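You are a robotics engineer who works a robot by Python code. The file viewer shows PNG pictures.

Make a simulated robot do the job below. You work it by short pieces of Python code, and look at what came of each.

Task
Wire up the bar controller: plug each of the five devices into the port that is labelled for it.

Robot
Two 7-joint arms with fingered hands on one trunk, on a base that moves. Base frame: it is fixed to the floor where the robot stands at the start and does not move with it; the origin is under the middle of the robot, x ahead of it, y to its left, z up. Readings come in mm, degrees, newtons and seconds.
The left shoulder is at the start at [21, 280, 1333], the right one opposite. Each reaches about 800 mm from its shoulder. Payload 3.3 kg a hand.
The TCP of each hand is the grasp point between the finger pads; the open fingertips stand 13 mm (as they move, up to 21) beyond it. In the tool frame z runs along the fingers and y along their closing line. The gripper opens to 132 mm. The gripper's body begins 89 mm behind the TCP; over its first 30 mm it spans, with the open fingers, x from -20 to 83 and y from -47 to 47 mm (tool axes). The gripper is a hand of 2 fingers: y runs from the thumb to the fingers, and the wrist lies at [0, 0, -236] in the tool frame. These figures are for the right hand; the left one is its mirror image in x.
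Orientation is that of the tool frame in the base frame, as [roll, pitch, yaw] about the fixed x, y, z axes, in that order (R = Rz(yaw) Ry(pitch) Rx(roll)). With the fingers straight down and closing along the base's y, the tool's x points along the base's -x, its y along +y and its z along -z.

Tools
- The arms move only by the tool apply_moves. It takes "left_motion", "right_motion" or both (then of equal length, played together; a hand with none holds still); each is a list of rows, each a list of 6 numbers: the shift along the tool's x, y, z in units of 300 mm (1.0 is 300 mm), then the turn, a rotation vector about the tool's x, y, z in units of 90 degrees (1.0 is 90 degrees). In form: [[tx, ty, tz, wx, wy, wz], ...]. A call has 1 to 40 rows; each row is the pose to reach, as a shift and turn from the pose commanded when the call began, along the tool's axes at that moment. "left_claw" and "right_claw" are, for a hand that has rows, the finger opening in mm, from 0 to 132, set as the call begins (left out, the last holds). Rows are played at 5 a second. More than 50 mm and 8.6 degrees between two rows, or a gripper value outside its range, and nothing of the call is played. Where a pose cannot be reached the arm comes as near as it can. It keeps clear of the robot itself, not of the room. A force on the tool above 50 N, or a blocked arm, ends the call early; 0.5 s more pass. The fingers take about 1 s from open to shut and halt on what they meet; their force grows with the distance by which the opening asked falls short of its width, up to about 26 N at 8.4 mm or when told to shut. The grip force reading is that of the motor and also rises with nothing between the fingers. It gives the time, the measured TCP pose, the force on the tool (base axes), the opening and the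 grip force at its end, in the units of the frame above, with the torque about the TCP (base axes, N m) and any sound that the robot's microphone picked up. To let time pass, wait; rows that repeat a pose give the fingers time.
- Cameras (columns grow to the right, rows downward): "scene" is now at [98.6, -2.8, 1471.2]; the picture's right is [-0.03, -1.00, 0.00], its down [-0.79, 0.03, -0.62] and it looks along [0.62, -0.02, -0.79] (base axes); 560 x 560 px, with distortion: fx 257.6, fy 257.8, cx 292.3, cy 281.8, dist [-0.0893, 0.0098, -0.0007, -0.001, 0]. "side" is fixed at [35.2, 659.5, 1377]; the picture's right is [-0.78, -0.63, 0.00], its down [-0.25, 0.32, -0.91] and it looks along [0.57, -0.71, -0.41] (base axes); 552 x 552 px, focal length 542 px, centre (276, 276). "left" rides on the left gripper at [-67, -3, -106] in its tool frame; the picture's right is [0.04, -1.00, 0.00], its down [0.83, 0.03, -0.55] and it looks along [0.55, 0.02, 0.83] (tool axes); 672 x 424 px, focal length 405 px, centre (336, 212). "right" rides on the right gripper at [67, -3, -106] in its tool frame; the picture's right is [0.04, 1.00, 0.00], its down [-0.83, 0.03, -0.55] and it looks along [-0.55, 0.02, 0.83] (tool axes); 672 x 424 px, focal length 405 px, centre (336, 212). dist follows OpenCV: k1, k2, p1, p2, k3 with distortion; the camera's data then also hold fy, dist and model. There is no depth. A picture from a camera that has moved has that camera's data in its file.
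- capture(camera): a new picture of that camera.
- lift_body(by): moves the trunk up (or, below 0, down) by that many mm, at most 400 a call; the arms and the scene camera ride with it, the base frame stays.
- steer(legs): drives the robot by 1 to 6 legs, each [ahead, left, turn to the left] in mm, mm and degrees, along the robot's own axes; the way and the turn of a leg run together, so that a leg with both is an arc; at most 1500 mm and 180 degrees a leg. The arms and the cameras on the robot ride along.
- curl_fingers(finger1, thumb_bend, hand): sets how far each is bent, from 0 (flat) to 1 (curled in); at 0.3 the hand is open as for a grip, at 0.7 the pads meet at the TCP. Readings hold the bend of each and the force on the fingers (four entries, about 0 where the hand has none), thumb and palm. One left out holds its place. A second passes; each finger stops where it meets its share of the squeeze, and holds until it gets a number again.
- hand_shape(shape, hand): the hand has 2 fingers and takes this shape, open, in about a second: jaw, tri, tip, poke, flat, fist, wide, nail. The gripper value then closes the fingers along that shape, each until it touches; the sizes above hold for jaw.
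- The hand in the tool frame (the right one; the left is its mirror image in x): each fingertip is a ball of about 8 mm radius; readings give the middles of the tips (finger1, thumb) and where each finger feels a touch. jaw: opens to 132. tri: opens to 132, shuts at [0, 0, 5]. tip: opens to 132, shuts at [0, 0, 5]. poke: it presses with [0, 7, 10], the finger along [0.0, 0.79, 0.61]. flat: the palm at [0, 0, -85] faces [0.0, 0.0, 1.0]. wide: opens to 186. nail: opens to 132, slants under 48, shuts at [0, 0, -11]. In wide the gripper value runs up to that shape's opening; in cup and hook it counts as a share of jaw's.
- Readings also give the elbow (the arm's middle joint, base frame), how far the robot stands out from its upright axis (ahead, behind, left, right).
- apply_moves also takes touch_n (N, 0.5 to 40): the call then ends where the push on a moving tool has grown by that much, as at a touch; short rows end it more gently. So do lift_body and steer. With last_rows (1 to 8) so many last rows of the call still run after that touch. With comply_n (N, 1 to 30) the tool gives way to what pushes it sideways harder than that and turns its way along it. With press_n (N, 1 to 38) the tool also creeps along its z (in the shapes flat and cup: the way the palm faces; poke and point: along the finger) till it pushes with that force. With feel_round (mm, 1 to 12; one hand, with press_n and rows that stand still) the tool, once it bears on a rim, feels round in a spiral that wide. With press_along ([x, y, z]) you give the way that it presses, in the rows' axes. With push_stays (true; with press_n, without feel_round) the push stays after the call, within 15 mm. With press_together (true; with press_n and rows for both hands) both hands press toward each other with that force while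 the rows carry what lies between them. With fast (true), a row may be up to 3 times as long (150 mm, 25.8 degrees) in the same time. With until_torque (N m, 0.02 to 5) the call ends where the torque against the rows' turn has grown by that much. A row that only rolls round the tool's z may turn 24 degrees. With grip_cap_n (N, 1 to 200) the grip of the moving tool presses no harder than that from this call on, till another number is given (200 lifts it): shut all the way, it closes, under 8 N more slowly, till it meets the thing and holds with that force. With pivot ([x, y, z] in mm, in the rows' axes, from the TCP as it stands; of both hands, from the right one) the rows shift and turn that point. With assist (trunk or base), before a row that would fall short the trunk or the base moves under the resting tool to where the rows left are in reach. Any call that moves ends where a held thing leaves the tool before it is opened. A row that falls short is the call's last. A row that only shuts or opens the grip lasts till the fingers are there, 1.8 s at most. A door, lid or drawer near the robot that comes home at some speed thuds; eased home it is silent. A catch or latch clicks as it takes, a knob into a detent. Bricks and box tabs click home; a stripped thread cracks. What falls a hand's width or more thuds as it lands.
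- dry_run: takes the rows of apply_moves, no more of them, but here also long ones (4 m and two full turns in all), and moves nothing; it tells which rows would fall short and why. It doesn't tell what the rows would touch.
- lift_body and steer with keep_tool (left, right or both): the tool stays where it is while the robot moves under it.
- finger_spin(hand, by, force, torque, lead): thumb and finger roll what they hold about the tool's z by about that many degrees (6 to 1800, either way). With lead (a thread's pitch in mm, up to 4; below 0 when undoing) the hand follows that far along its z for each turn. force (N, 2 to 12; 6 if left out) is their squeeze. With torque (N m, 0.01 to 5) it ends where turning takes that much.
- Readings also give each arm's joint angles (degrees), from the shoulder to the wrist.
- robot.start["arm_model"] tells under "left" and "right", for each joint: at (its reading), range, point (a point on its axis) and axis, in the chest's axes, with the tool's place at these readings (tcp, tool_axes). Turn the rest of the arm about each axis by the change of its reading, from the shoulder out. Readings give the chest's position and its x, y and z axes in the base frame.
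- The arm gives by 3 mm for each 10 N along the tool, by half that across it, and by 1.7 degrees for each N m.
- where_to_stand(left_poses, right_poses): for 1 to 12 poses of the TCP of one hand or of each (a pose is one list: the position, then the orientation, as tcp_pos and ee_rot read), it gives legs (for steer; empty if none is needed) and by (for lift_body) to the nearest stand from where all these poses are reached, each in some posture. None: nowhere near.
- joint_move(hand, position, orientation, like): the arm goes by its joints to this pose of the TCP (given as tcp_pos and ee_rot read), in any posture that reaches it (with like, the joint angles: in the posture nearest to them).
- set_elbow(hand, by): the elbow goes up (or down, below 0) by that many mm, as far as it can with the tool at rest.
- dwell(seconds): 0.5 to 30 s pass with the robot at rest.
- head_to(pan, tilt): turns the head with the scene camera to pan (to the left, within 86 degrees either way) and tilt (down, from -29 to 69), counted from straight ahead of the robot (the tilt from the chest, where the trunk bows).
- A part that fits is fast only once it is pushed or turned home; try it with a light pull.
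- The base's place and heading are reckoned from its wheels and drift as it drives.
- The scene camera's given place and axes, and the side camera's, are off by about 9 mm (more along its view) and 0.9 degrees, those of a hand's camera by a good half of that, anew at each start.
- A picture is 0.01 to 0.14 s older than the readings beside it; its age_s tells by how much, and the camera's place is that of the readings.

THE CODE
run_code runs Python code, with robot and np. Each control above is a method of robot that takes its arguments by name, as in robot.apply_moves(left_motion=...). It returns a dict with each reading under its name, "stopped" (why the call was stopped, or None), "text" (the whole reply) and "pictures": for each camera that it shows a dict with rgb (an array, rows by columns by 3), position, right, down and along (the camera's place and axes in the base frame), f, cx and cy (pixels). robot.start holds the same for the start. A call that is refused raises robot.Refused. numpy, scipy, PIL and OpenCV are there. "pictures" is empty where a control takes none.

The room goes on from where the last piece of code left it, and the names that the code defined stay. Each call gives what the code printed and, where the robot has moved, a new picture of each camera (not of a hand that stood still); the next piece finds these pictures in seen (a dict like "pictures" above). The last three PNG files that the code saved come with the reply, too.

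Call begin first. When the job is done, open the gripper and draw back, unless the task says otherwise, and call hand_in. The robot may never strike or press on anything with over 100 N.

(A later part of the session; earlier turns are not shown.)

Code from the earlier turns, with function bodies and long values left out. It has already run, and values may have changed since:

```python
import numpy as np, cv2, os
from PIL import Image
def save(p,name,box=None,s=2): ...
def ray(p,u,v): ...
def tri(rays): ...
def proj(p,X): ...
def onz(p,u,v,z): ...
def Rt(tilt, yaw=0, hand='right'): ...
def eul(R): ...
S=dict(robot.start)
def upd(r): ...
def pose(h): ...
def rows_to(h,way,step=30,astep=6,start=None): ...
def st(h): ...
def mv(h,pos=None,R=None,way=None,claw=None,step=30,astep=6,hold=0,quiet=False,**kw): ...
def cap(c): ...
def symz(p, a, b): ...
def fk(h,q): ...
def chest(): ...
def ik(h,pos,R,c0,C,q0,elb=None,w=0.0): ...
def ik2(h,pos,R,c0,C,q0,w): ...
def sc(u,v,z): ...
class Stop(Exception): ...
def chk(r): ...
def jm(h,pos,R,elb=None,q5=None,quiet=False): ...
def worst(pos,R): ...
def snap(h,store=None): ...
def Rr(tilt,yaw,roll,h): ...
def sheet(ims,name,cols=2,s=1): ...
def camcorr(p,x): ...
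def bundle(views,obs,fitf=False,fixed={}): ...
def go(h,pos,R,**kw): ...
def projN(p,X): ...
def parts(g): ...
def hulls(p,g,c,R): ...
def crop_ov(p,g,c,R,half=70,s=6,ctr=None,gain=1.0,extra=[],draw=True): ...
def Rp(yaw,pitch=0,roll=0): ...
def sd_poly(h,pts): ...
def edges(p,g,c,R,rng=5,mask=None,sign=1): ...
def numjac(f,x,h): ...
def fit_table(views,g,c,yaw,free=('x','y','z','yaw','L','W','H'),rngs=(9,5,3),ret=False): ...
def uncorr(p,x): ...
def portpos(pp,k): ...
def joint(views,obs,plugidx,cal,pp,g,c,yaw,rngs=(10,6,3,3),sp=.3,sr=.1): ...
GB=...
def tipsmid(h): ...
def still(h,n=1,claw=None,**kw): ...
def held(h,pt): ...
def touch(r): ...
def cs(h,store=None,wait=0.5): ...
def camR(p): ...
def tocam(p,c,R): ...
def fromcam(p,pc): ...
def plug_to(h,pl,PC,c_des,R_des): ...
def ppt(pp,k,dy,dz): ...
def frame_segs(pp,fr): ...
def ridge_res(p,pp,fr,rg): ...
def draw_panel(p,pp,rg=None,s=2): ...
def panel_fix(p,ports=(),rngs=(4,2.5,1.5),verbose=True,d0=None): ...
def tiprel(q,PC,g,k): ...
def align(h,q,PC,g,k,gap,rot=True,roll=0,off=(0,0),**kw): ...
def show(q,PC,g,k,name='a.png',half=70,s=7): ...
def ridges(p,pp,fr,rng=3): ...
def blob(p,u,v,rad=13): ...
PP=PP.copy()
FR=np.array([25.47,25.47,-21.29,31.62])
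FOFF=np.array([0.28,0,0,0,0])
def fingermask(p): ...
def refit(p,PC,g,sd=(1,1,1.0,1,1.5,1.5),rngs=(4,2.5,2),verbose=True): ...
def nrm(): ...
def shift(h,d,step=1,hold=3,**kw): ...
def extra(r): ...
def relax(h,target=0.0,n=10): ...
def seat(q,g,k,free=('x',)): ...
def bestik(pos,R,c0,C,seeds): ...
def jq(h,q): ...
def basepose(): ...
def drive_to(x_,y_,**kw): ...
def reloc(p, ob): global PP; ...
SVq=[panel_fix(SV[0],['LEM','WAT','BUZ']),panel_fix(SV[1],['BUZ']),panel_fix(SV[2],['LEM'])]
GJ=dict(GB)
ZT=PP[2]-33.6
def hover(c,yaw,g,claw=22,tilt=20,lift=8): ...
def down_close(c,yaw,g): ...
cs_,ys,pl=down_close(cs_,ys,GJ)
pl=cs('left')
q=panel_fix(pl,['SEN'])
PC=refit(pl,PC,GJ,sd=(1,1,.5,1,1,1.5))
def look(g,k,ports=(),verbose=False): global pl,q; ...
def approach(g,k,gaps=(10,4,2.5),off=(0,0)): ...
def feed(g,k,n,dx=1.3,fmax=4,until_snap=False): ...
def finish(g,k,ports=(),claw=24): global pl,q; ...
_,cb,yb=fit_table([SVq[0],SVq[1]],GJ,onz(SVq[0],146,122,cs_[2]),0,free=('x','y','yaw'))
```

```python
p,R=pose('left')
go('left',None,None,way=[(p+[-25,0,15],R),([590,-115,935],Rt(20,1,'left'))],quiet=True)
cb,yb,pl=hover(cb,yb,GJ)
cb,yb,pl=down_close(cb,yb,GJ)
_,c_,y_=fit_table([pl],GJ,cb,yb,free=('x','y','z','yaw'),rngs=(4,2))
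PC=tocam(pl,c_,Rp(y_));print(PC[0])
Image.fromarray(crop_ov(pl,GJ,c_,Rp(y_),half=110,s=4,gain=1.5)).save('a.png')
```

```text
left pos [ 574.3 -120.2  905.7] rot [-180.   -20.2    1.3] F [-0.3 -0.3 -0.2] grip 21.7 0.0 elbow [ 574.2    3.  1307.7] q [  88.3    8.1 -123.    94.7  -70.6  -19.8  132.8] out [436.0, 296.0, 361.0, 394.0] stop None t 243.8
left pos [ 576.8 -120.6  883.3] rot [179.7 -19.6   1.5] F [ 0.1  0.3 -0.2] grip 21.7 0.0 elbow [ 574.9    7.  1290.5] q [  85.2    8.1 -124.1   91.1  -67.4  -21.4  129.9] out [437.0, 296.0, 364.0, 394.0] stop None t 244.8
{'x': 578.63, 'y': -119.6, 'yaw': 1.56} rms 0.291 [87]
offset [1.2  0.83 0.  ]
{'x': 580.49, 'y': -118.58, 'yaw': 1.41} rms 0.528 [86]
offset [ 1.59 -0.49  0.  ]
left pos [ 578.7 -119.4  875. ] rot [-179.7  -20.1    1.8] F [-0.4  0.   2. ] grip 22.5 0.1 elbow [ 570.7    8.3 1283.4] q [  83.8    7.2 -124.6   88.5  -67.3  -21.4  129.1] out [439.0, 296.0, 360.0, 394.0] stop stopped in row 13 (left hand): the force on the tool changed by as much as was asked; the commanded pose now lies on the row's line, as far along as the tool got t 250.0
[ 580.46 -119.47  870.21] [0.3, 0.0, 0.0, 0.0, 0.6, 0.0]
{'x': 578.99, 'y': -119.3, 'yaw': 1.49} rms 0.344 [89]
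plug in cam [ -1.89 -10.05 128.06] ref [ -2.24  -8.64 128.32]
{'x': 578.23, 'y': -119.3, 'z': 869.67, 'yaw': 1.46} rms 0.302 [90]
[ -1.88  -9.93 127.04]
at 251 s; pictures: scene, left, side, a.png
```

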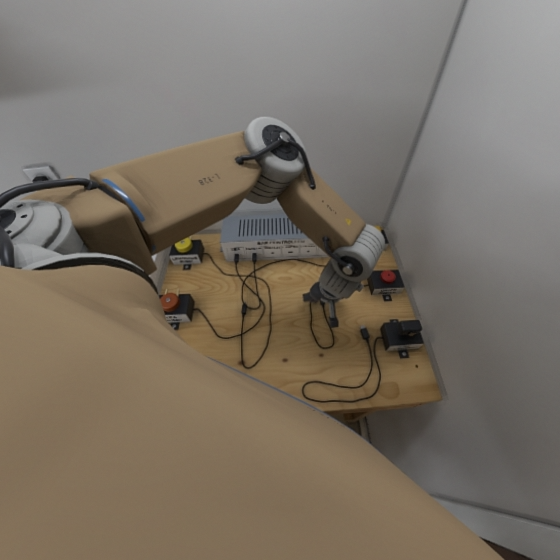

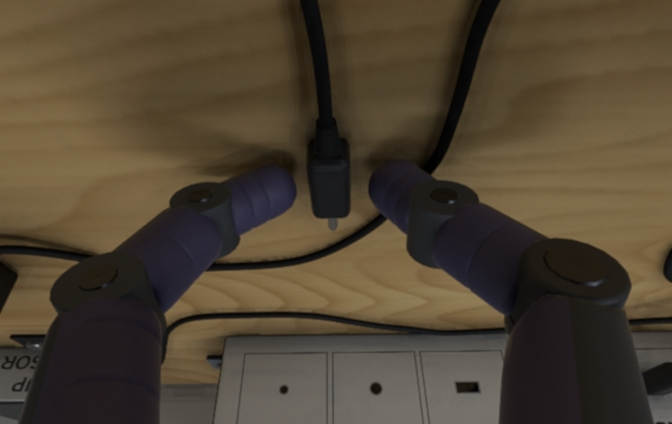

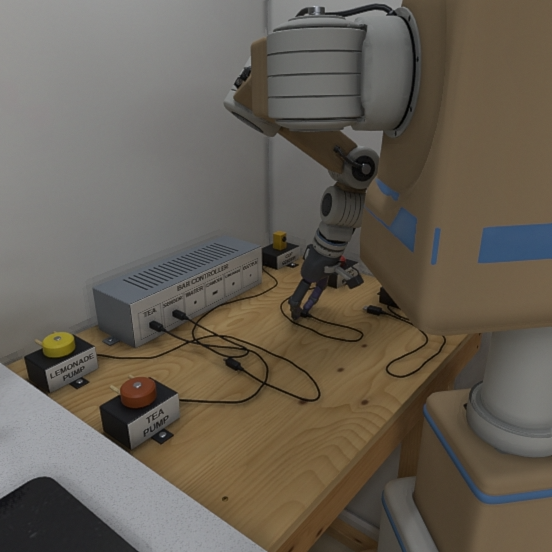

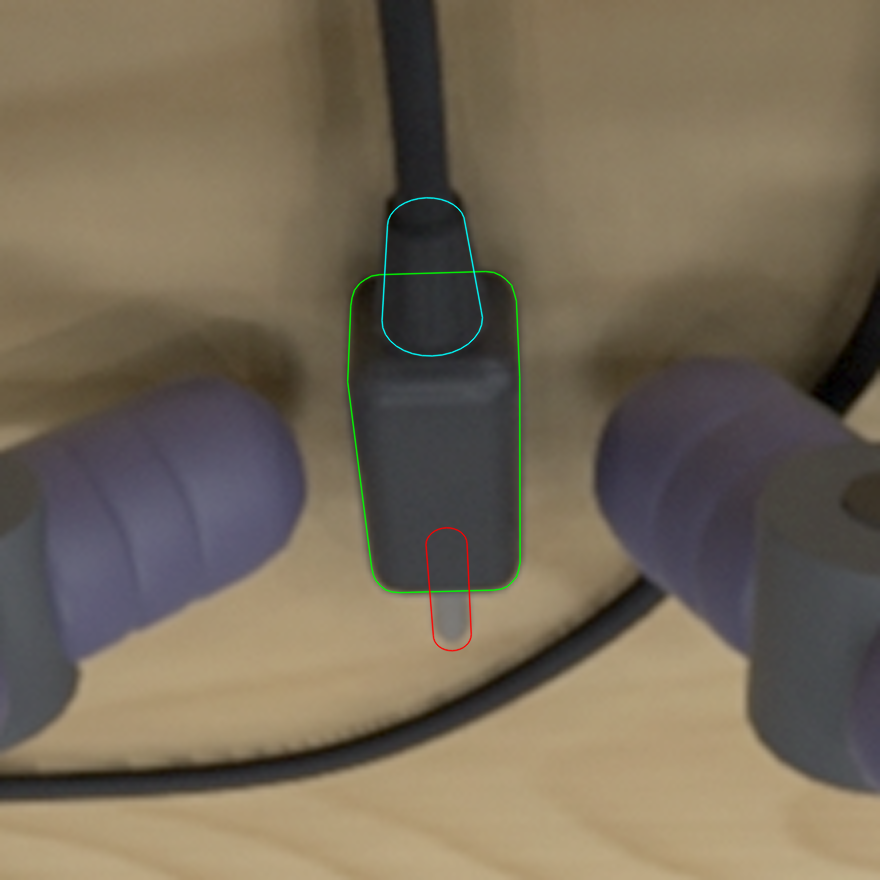

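```python
def grab_carry(g,k,via=None,z=35):
    global pl,q,PC
    r=chk(still('left',6,claw=0));print(touch(r),extra(r))
    p,R=pose('left')
    chk(mv('left',p+[0,0,z],R,step=6,hold=1,quiet=True))
    pl=cs('left');PC=refit(pl,PC,g,sd=(1.5,1,.5,1,1,1.5),rngs=(6,3,2));print(PC[0])
    port=portpos(PP,k)
    pos,R=plug_to('left',pl,PC,port+[-g['L']/2-g['Lt']-25,0,2],nrm())
    p0,R0=pose('left')
    r=go('left',None,None,way=(via or [(p0+[25,0,8],R0)])+[(pos+[-20,0,8],R),(pos,R)],step=15,hold=1);print(extra(r))
    pl=cs('left');q=panel_fix(pl,[k]);PC=refit(pl,PC,g,sd=(1,1,.4,1,1,1.5));print(tiprel(q,PC,g,k))
grab_carry(GJ,'BUZ')
show(q,PC,GJ,'BUZ',name='b.png',s=5)
approach(GJ,'BUZ',off=(0.1,0.2))
show(q,PC,GJ,'BUZ',s=5)
```

```text
left pos [ 577.7 -119.8  876.6] rot [-179.7  -20.1    1.8] F [-0.2  0.4  0.1] grip 10.0 11.9 elbow [ 570.7    8.3 1283.4] q [  83.8    7.2 -124.6   88.6  -67.3  -21.5  129.2] out [435.0, 296.0, 360.0, 394.0] stop None t 251.9
['left_touch: [[0.2, 6.9, 5.4], [-0.7, -6.1, 4.2]]'] []
refit [0.32 0.55 0.06 0.37 0.56 0.5 ] 49 med 0.21
[ -1.57  -9.38 127.1 ]
left pos [ 683.4 -150.3  903.3] rot [179.4 -20.6  -0.6] F [ 0.1 -0.4  0.3] grip 10.0 12.1 elbow [ 586.6   22.5 1304.1] q [  87.9   11.7 -125.9   70.8  -59.2  -11.1  104.9] out [530.0, 296.0, 392.0, 394.0] stop None t 256.7
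[]
fix [-1.76  0.5   0.53] [ 0.09  0.01 -0.08] n 244 med 0.06 {'BUZ': array([ 0.1, -0. ])}
refit [-0.01  0.08 -0.    0.39  0.83  0.12] 48 med 0.24
(array([-24.  ,  -0.38,   0.94]), array([ 0.02,  1.04, -0.05]))
BUZ tip [-11.04  -0.65   0.18] [ 0.11 -0.09 -0.04] F [ 0.2  0.  -0.7]
BUZ tip [-4.11  0.12  0.08] [ 0.12 -0.05 -0.06] F [-0.41  0.6  -0.1 ]
BUZ tip [-2.39  0.19  0.63] [ 0.1  -0.03 -0.06] F [ 0.39  0.9  -0.8 ]
at 261 s; pictures: scene, left, side, b.png, a.png
```

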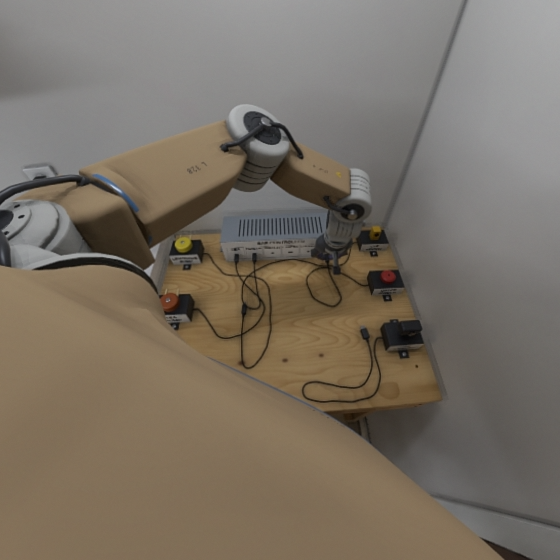

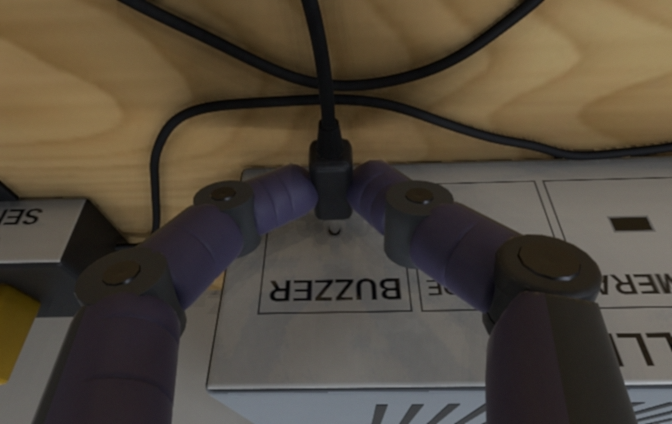

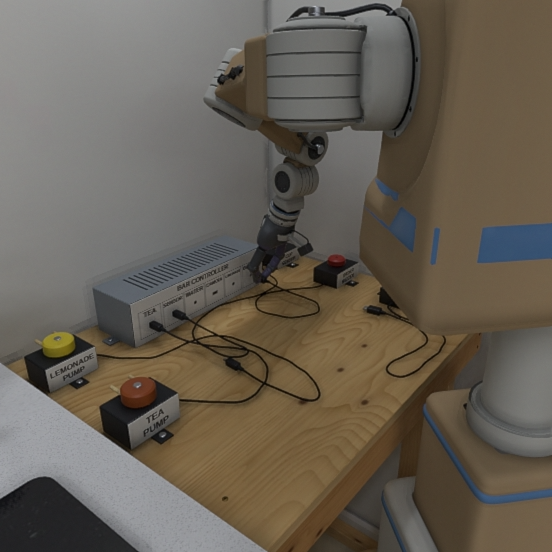

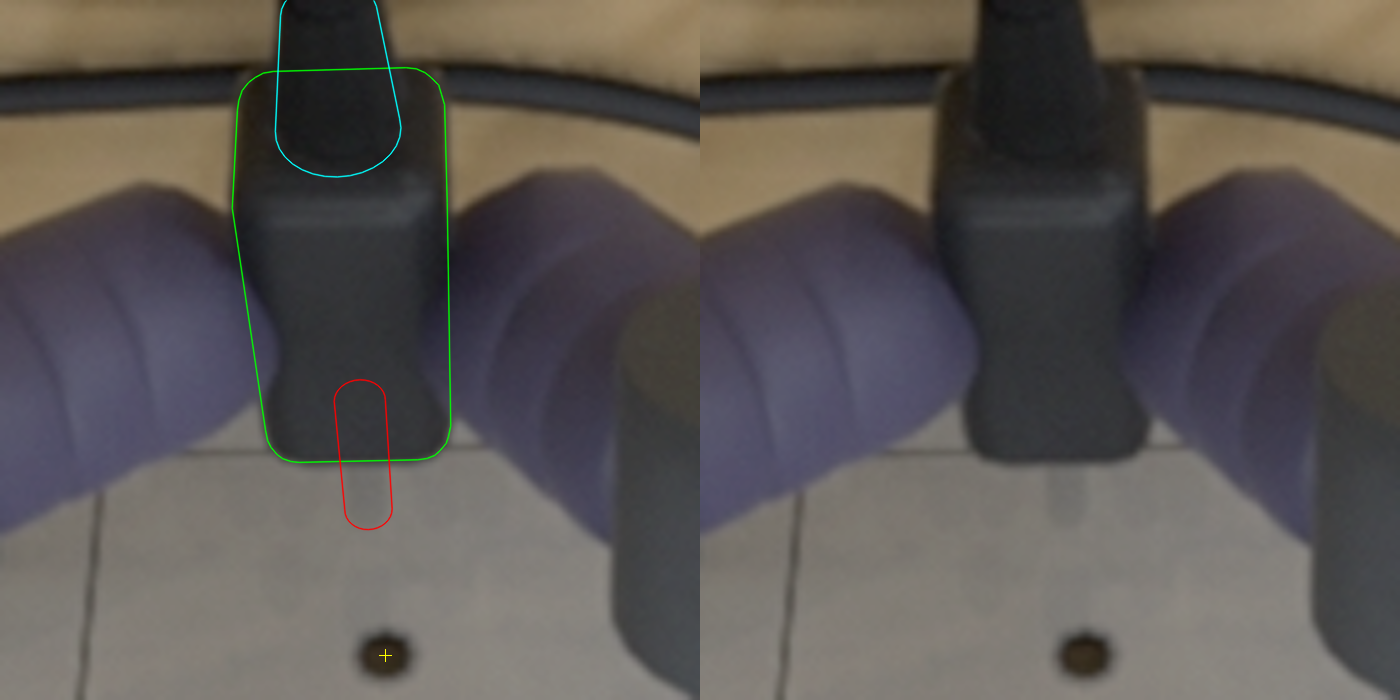

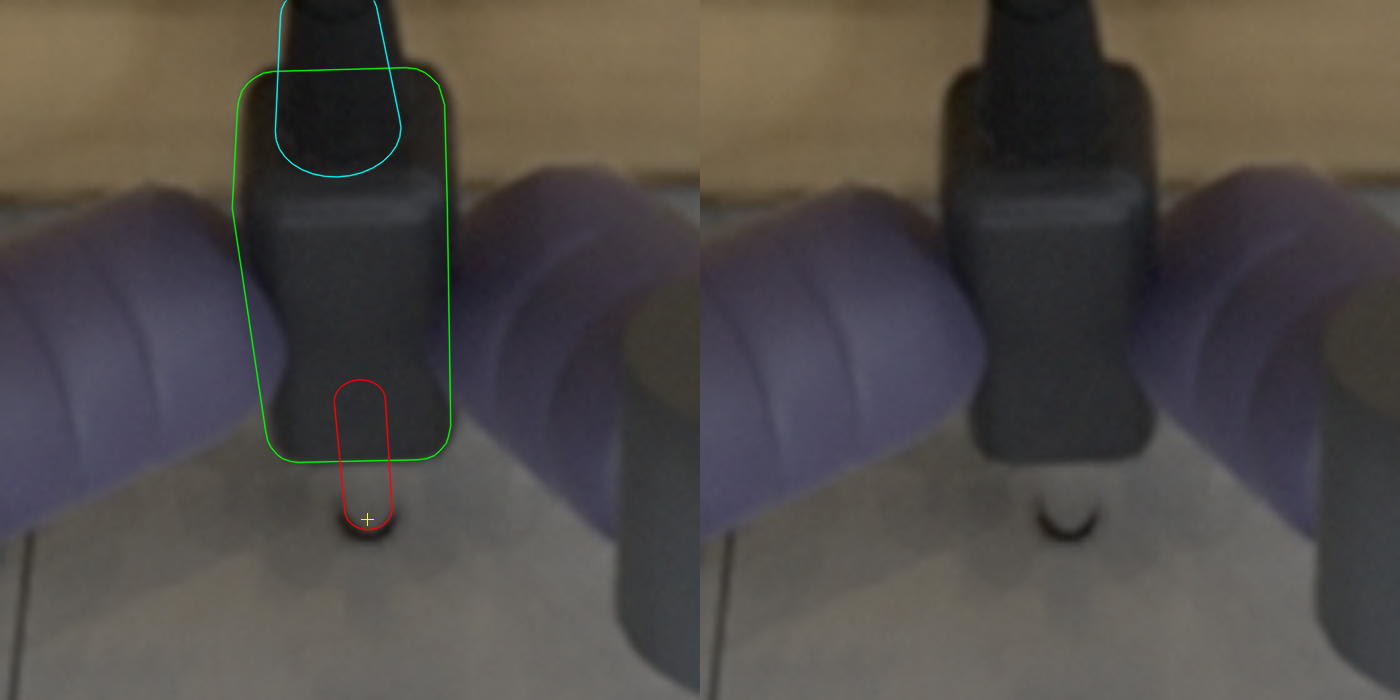

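```python
PC=refit(pl,PC,GJ,sd=(1,1,.4,1,1,1.5));print(tiprel(q,PC,GJ,'BUZ'))
shift('left',[0,-.2,-.4],hold=1);look(GJ,'BUZ')
feed(GJ,'BUZ',5,fmax=4.5)
show(q,PC,GJ,'BUZ',s=5)
```

```text
refit [-0.05 -0.07  0.02  0.13 -0.14  1.97] 39 med 1.92
(array([-2.43,  1.08,  0.64]), array([ 0.23, -0.18,  1.91]))
BUZ tip [-2.45  1.06  0.65] [ 0.22 -0.17  1.9 ] F [0.5  0.01 0.2 ]
BUZ tip [-1.35  4.57  0.12] [ 0.22 -0.21  1.88] F [-0.5  -0.41  0.5 ]
BUZ tip [0.79 0.98 0.27] [ 0.23 -0.18  1.92] F [-0.1 -0.1 -0.1]
BUZ tip [ 1.35  4.47 -0.17] [ 0.23 -0.2   1.9 ] F [-0.3 -0.2  0.8]
BUZ tip [ 2.74  4.43 -0.32] [ 0.23 -0.19  1.89] F [-1.89 -0.92 -0.2 ]
BUZ tip [3.48 2.53 0.09] [ 0.22 -0.19  1.84] F [-2.71  0.77  0.  ]
at 271 s; pictures: scene, left, side, a.png
```

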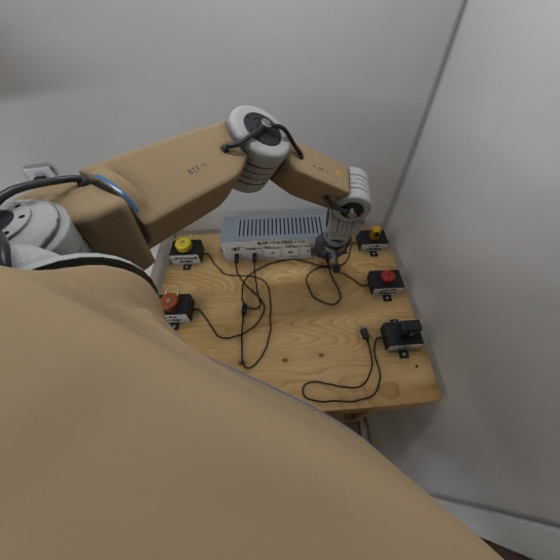

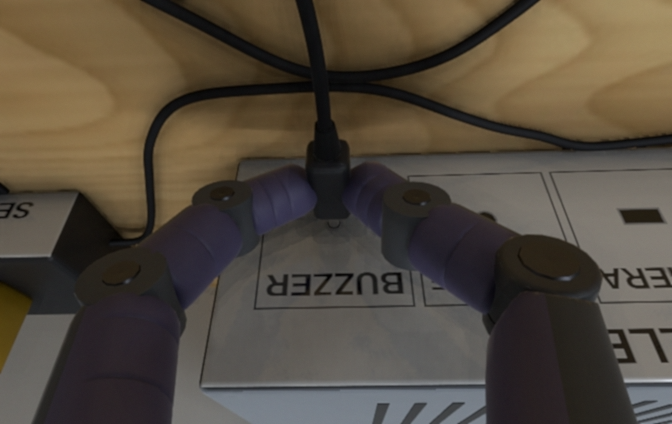

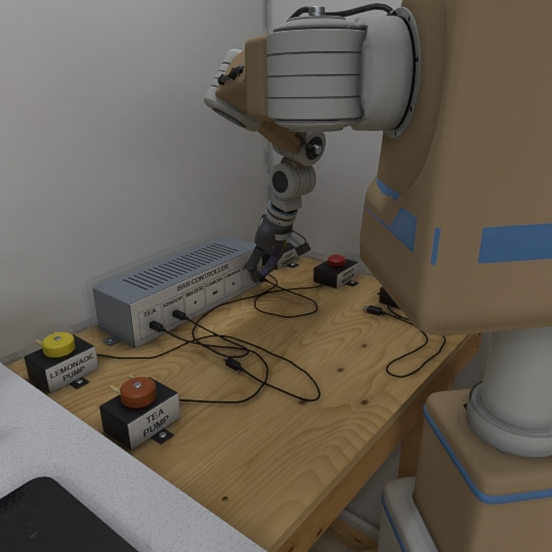

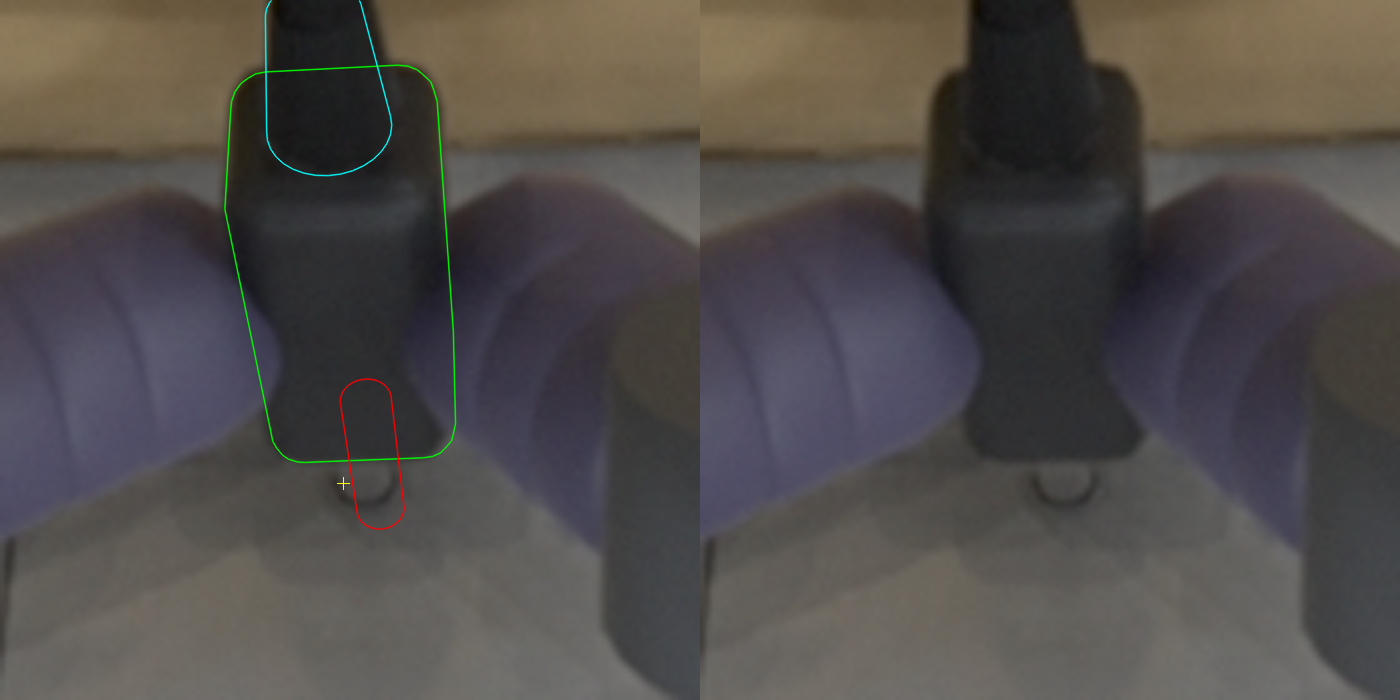

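```python
panel_fix0=panel_fix
def panel_fix(p,ports=(),verbose=True):
    best=None
    for dx in (0,-2.2,2.2):
        try: qq=panel_fix0(p,ports,verbose=False,d0=np.array([dx,0,0,0,0,0.]))
        except Exception: continue
        rg=ridges(qq,PP+FOFF,FR,1.0);n=int((abs(ridge_res(qq,PP+FOFF,FR,rg))<.3).sum()) if len(rg) else 0
        if best is None or n>best[0]:best=(n,qq)
    if verbose:print('fix',best[1]['position']-p['position'],'inliers',best[0])
    return best[1]
PC=(PC[0],PC[1]@Rp(-1.97))
look(GJ,'BUZ',verbose=True)
feed(GJ,'BUZ',15,dx=1.4,fmax=17,until_snap=True)
show(q,PC,GJ,'BUZ',s=5)
```

```text
fix [ 0.47 -1.72 -0.59] inliers 247
BUZ tip [3.63 0.02 0.05] [ 0.24 -0.12 -0.07] F [-2.5  -0.03  0.9 ]
BUZ tip [ 4.23 -0.04 -0.16] [ 0.26 -0.09 -0.07] F [-4.42  1.25  0.1 ]
BUZ tip [ 6.37 -0.02  0.1 ] [ 0.27 -0.14 -0.03] F [-2.88 -1.53 -0.3 ]
BUZ tip [ 7.07 -0.06 -0.13] [ 0.26 -0.14 -0.05] F [-2.6  -0.13  0.2 ]
BUZ tip [ 7.95 -0.23 -0.05] [ 0.28 -0.06 -0.06] F [-5.31  0.44 -0.1 ]
BUZ tip [ 8.56 -0.42 -0.17] [ 0.31 -0.03 -0.06] F [-7.62  1.41  0.6 ]
BUZ tip [ 9.25 -0.59 -0.25] [ 0.35  0.04 -0.1 ] F [-8.02  1.5   1.2 ]
BUZ tip [ 9.77 -0.63  0.41] [ 0.38  0.13 -0.12] F [-9.82  1.88  0.6 ]
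BUZ tip [10.44 -0.75  0.15] [ 0.37  0.19 -0.14] F [-11.92   1.66   0.9 ]
BUZ tip [10.59 -0.55  0.08] [ 0.32  0.21 -0.18] F [-12.12   1.36   0.9 ]
BUZ tip [13.92 -0.39  0.02] [ 0.27  0.11 -0.11] F [-9.01  0.39  0.6 ]
    ['heard: snap']
at 288 s; pictures: scene, left, side, a.png
```

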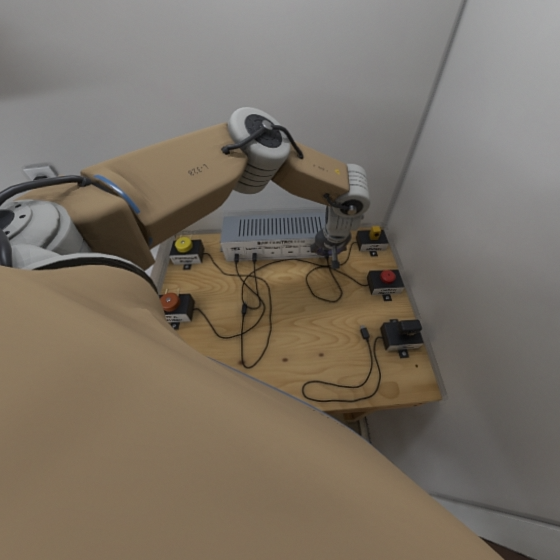

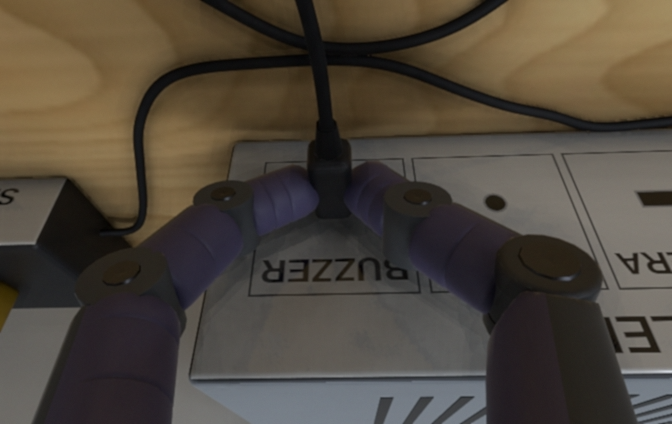

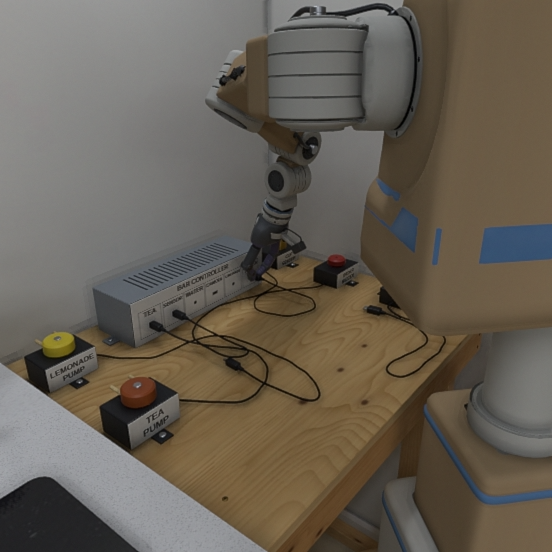

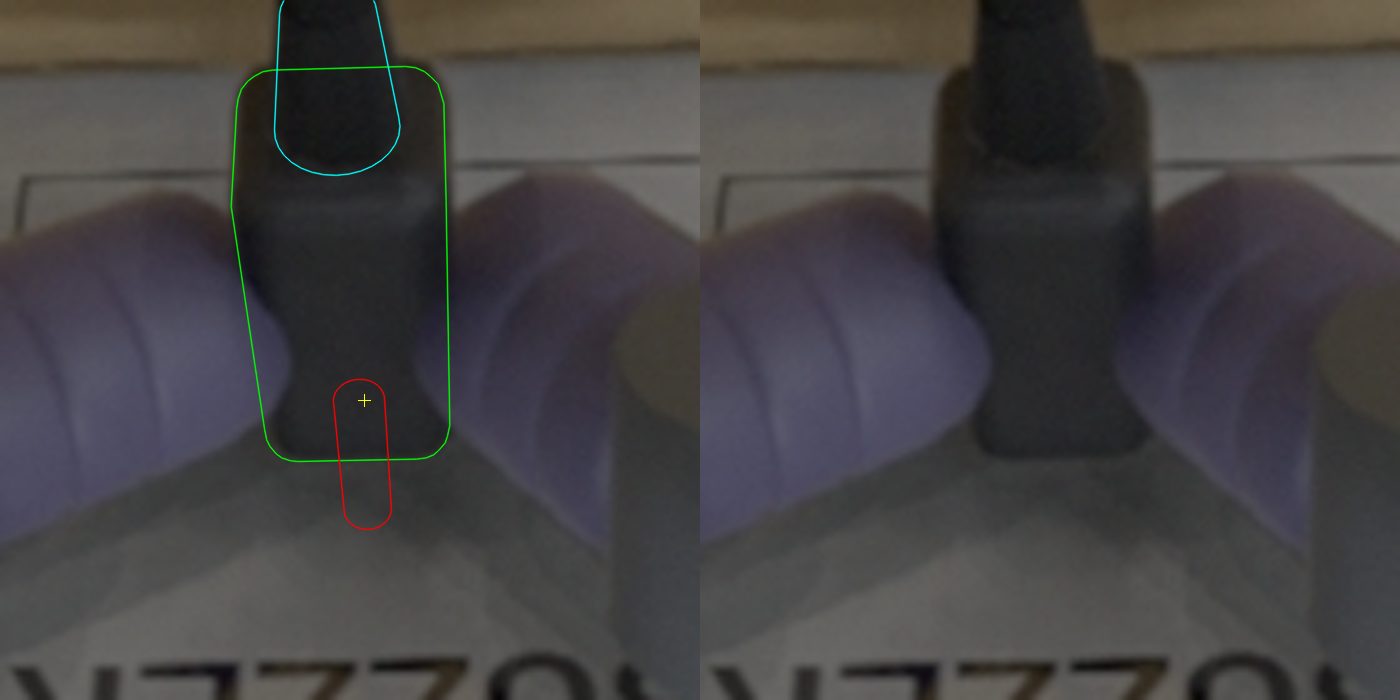

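```python
finish(GJ,'BUZ')
p,R=pose('left')
go('left',None,None,way=[(p+[-30,0,20],R),([620,0,950],Rt(18,-5,'left')),([590,85,935],Rt(12,-12,'left'))],claw=80,hold=1)
pl=cs('left');save(pl,'b.png',None,2)
```

```text
BUZ tip [14.49 -0.34 -0.08] [ 0.26  0.12 -0.13] F [-10.11   0.68   0.2 ]
  F [-10.61   0.97   1.  ][]  F [-7.39 -0.49 -0.3 ][]  F [-2.4   0.17 -1.4 ][]  F [-0.6  -0.11  0.5 ][]  F [-0.21  0.6   1.4 ][]  F [-0.49 -0.71  1.2 ][]  F [ 2.51 -0.87  0.5 ]
left pos [ 720.9 -148.1  901.8] rot [179.5 -21.6  -0.6] F [ 0.  -0.6 -0.1] grip 24.3 0.0 elbow [ 585.8   28.9 1291.7] q [  85.    13.1 -122.2   61.5  -59.1  -11.1   95. ] out [560.0, 296.0, 400.0, 393.0] stop None t 299.8
[]
fix [ 1.2  -1.63 -0.16] inliers 287
{'x': 722.19, 'y': -150.19} rms 0.218 [77]
BUZ gap of body to panel [ 0.24 -0.29  0.  ]
left pos [589.1  84.8 936.2] rot [-179.8  -12.1  -11.7] F [-0.1 -0.4  0.3] grip 79.7 0.1 elbow [ 635.4  243.1 1325.1] q [  93.1   57.7 -125.   134.   -67.4  -32.6  103.4] out [311.0, 296.0, 584.0, 393.0] stop None t 304.9
at 305 s; pictures: scene, left, side, a.png, b.png
```

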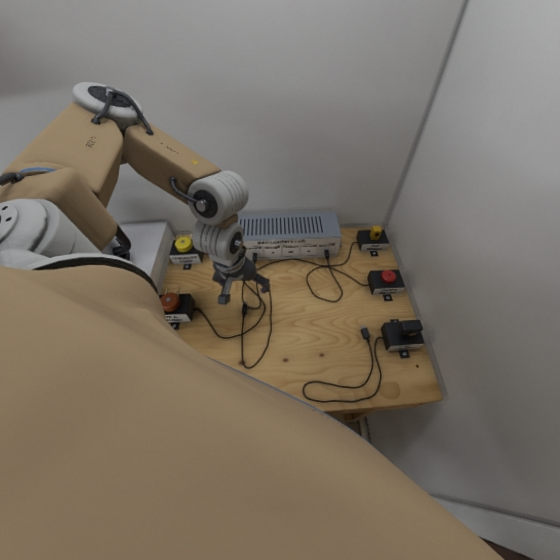

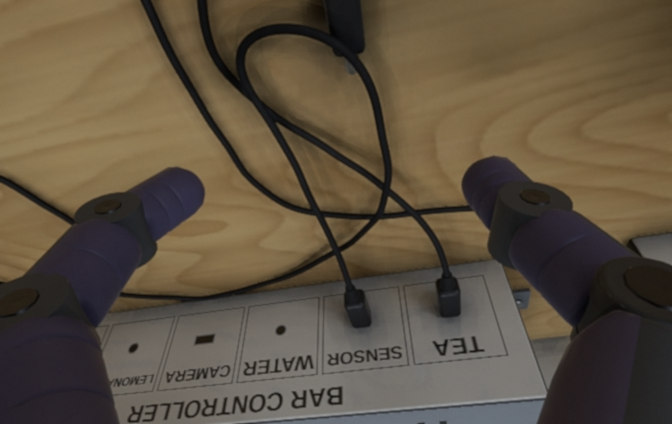

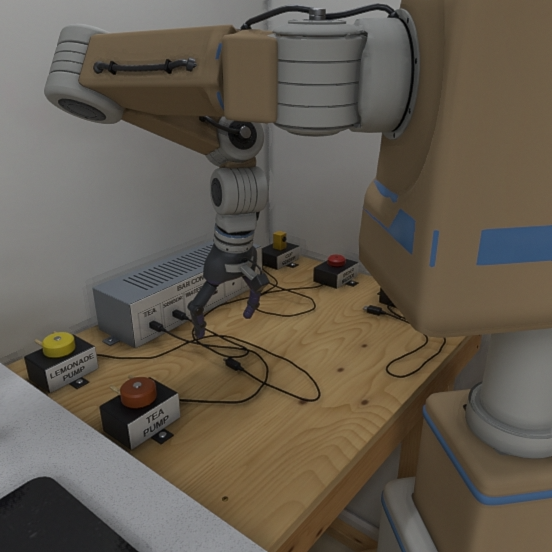

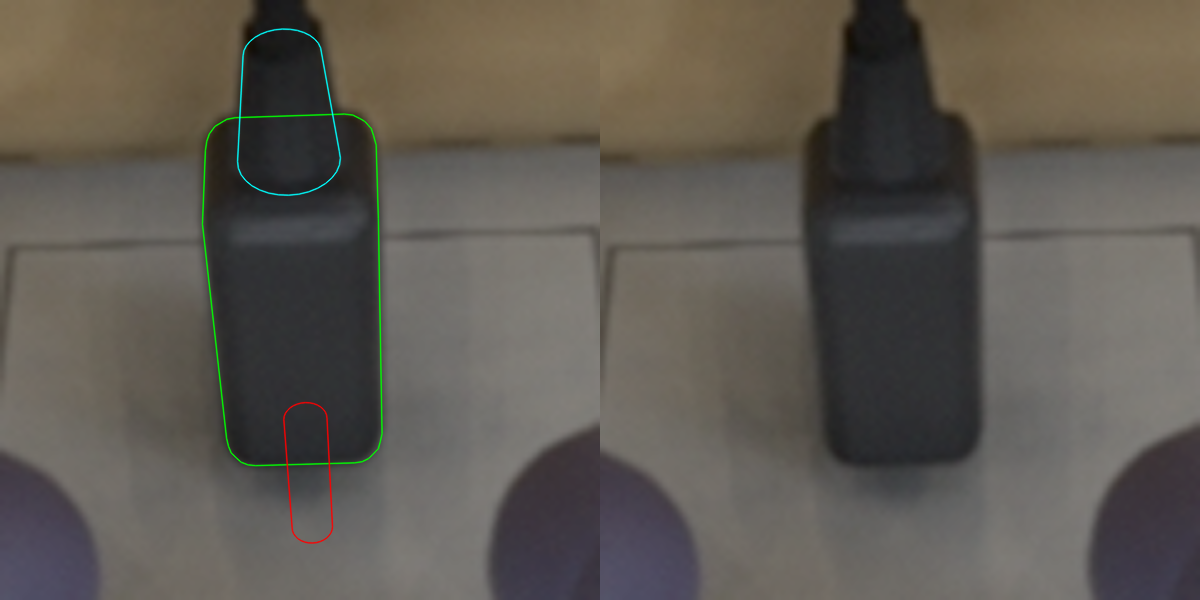

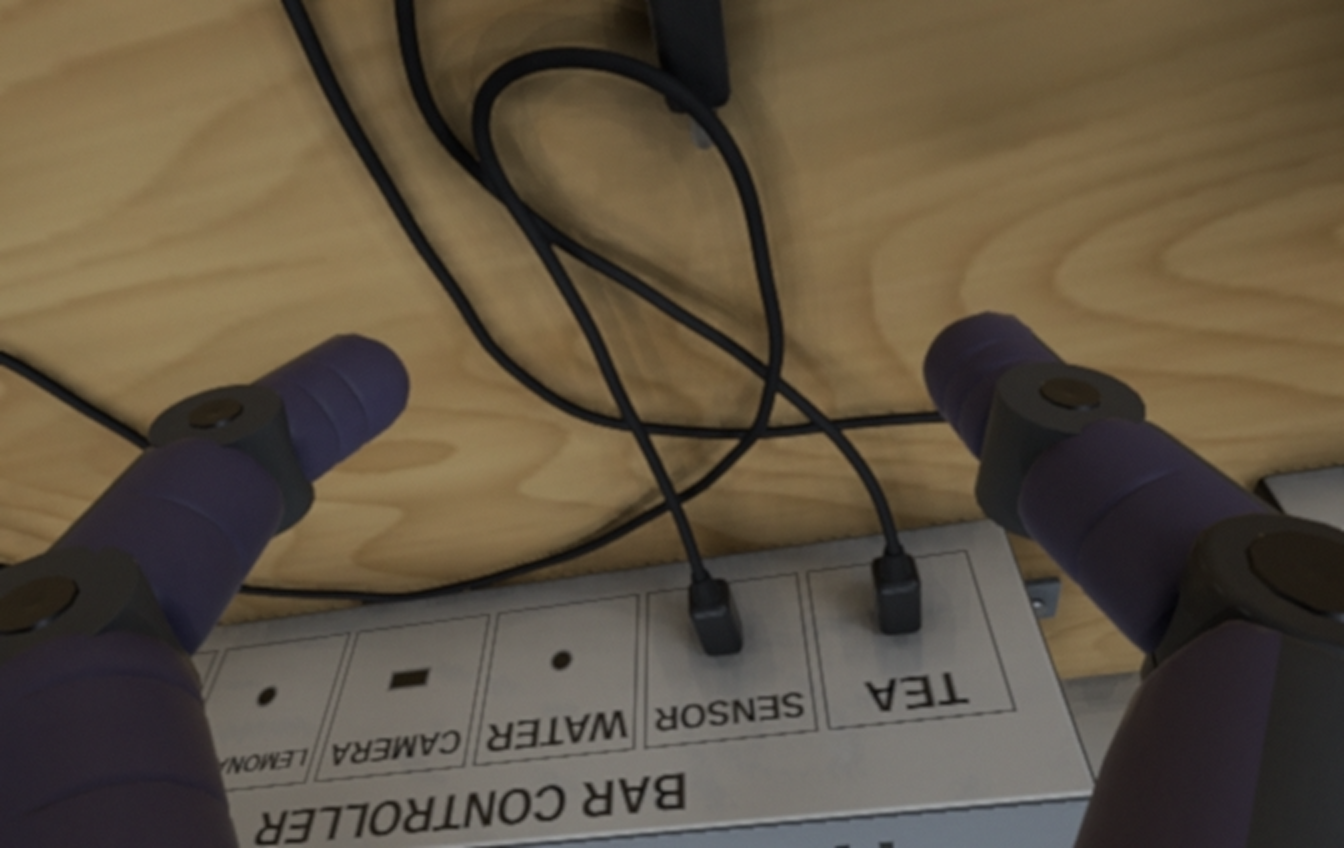

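```python
MV=[panel_fix(pl,['WAT','LEM'])]
go('left',[560,88,920],Rt(15,-5,'left'),hold=1);p_=cs('left');MV.append(panel_fix(p_,['WAT']))
go('left',[572,70,915],Rt(20,-65,'left'),hold=1);p_=cs('left');MV.append(p_)
sheet([p['rgb'] for p in MV[1:]],'a.png',1,2)
```

```text
fix [ 0.54  0.64 -0.3 ] inliers 385
left pos [560.6  87.4 920.3] rot [-179.9  -14.9   -5.1] F [ 1.2 -0.3 -0.7] grip 79.7 0.2 elbow [ 637.2  187.2 1304.5] q [  87.6   47.1 -127.9  138.   -72.7  -42.2  127.8] out [308.0, 296.0, 551.0, 393.0] stop None t 306.2
fix [-1.52  1.27 -0.57] inliers 374
left pos [572.2  70.  913.9] rot [179.9 -20.2 -65.1] F [-0.1 -0.8 -0.7] grip 79.7 0.0 elbow [ 593.1  339.9 1298.2] q [  75.6   77.5 -118.1  132.9  -35.6  -36.5   12.6] out [299.0, 296.0, 628.0, 393.0] stop None t 309.3
at 310 s; pictures: scene, left, side, a.png
```

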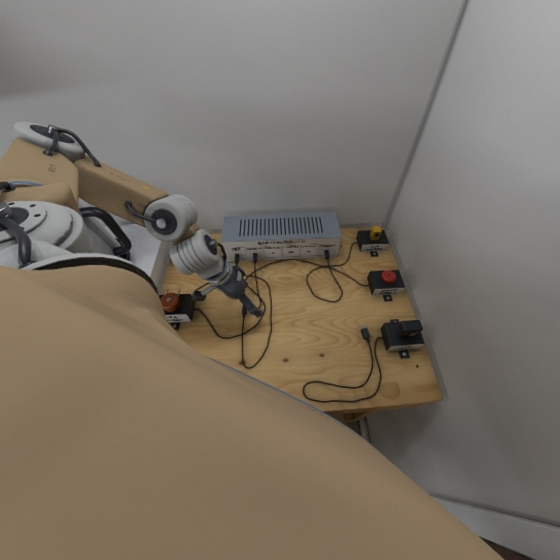

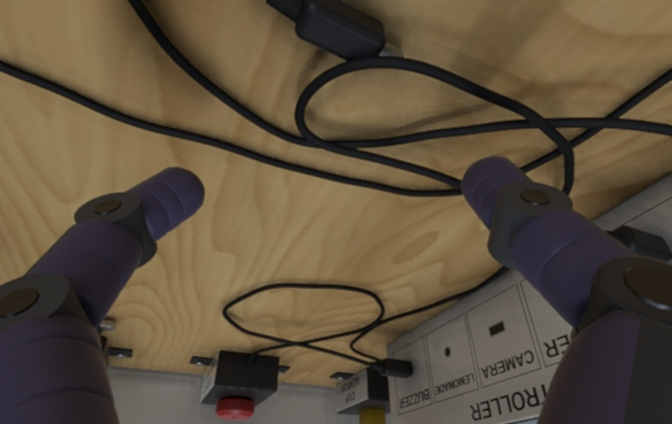

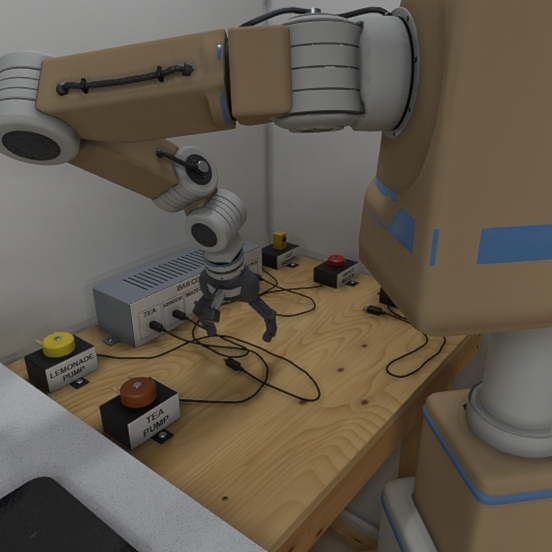

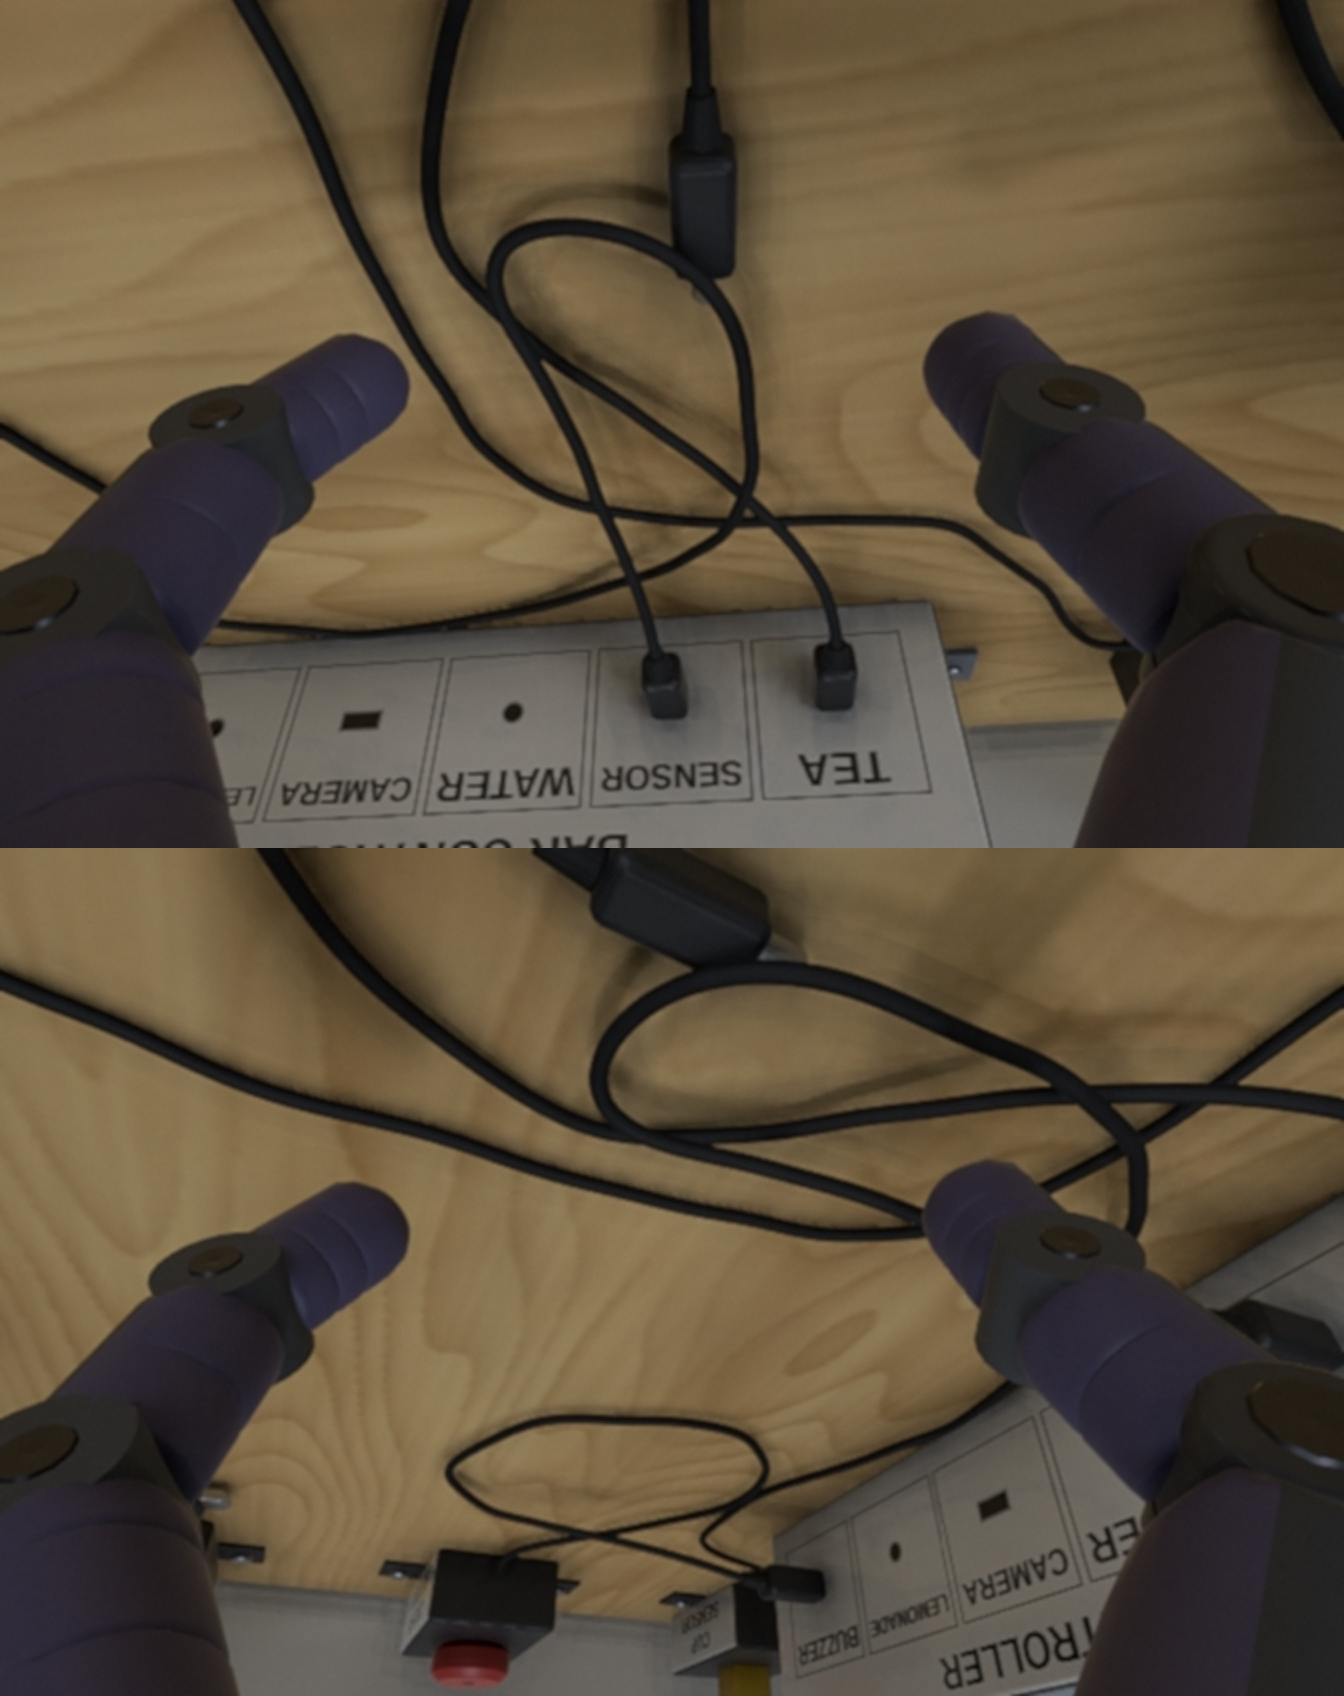

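```python
c=onz(MV[1],352,102,ZT+6)
_,cl,yl=fit_table([MV[1]],GB,c,-3,free=('x','y','yaw'))
cur2=np.array([(625,1127),(600,1090),(603,1055),(630,1015),(680,985),(740,972),(800,975),(860,990),(930,1020),(1000,1050),(1070,1085)],float);cur2[:,1]-=848;cur2/=2
cur2=np.concatenate([np.linspace(a,b,20) for a,b in zip(cur2[:-1],cur2[1:])])
for uv in [(496,285),(510,245),(560,227),(610,233),(660,252),(700,280),(735,330)]:
    res=[tri([ray(MV[1],uv[0]/2,uv[1]/2),ray(MV[2],*b)]) for b in cur2]
    res=[r_ for r_ in res if ZT<r_[0][2]<ZT+30]
    X,e=min(res,key=lambda r_:r_[1][0]);print(uv,Rp(yl).T@(X-cl),e)
Image.fromarray(crop_ov(MV[1],GB,cl,Rp(yl),half=90,s=4,gain=1.5)).save('a.png')
ps=cap('scene');save(ps,'b.png',(160,230,400,410),5)
```

```text
{'x': 564.21, 'y': 96.99, 'yaw': -5.19} rms 0.241 [73]
(496, 285) [ 11.45 -42.24   6.18] [0.41, 0.41]
(510, 245) [  4.48 -38.57   2.96] [0.09, 0.09]
(560, 227) [  1.55 -28.28   1.91] [0.03, 0.03]
(610, 233) [  2.39 -18.42   3.31] [0.0, 0.0]
(660, 252) [ 5.34 -8.8   6.22] [0.13, 0.13]
(700, 280) [ 6.02 -1.14 14.25] [0.01, 0.01]
(735, 330) [19.74  5.82 13.57] [0.04, 0.04]
at 310 s; pictures: a.png, b.png
```

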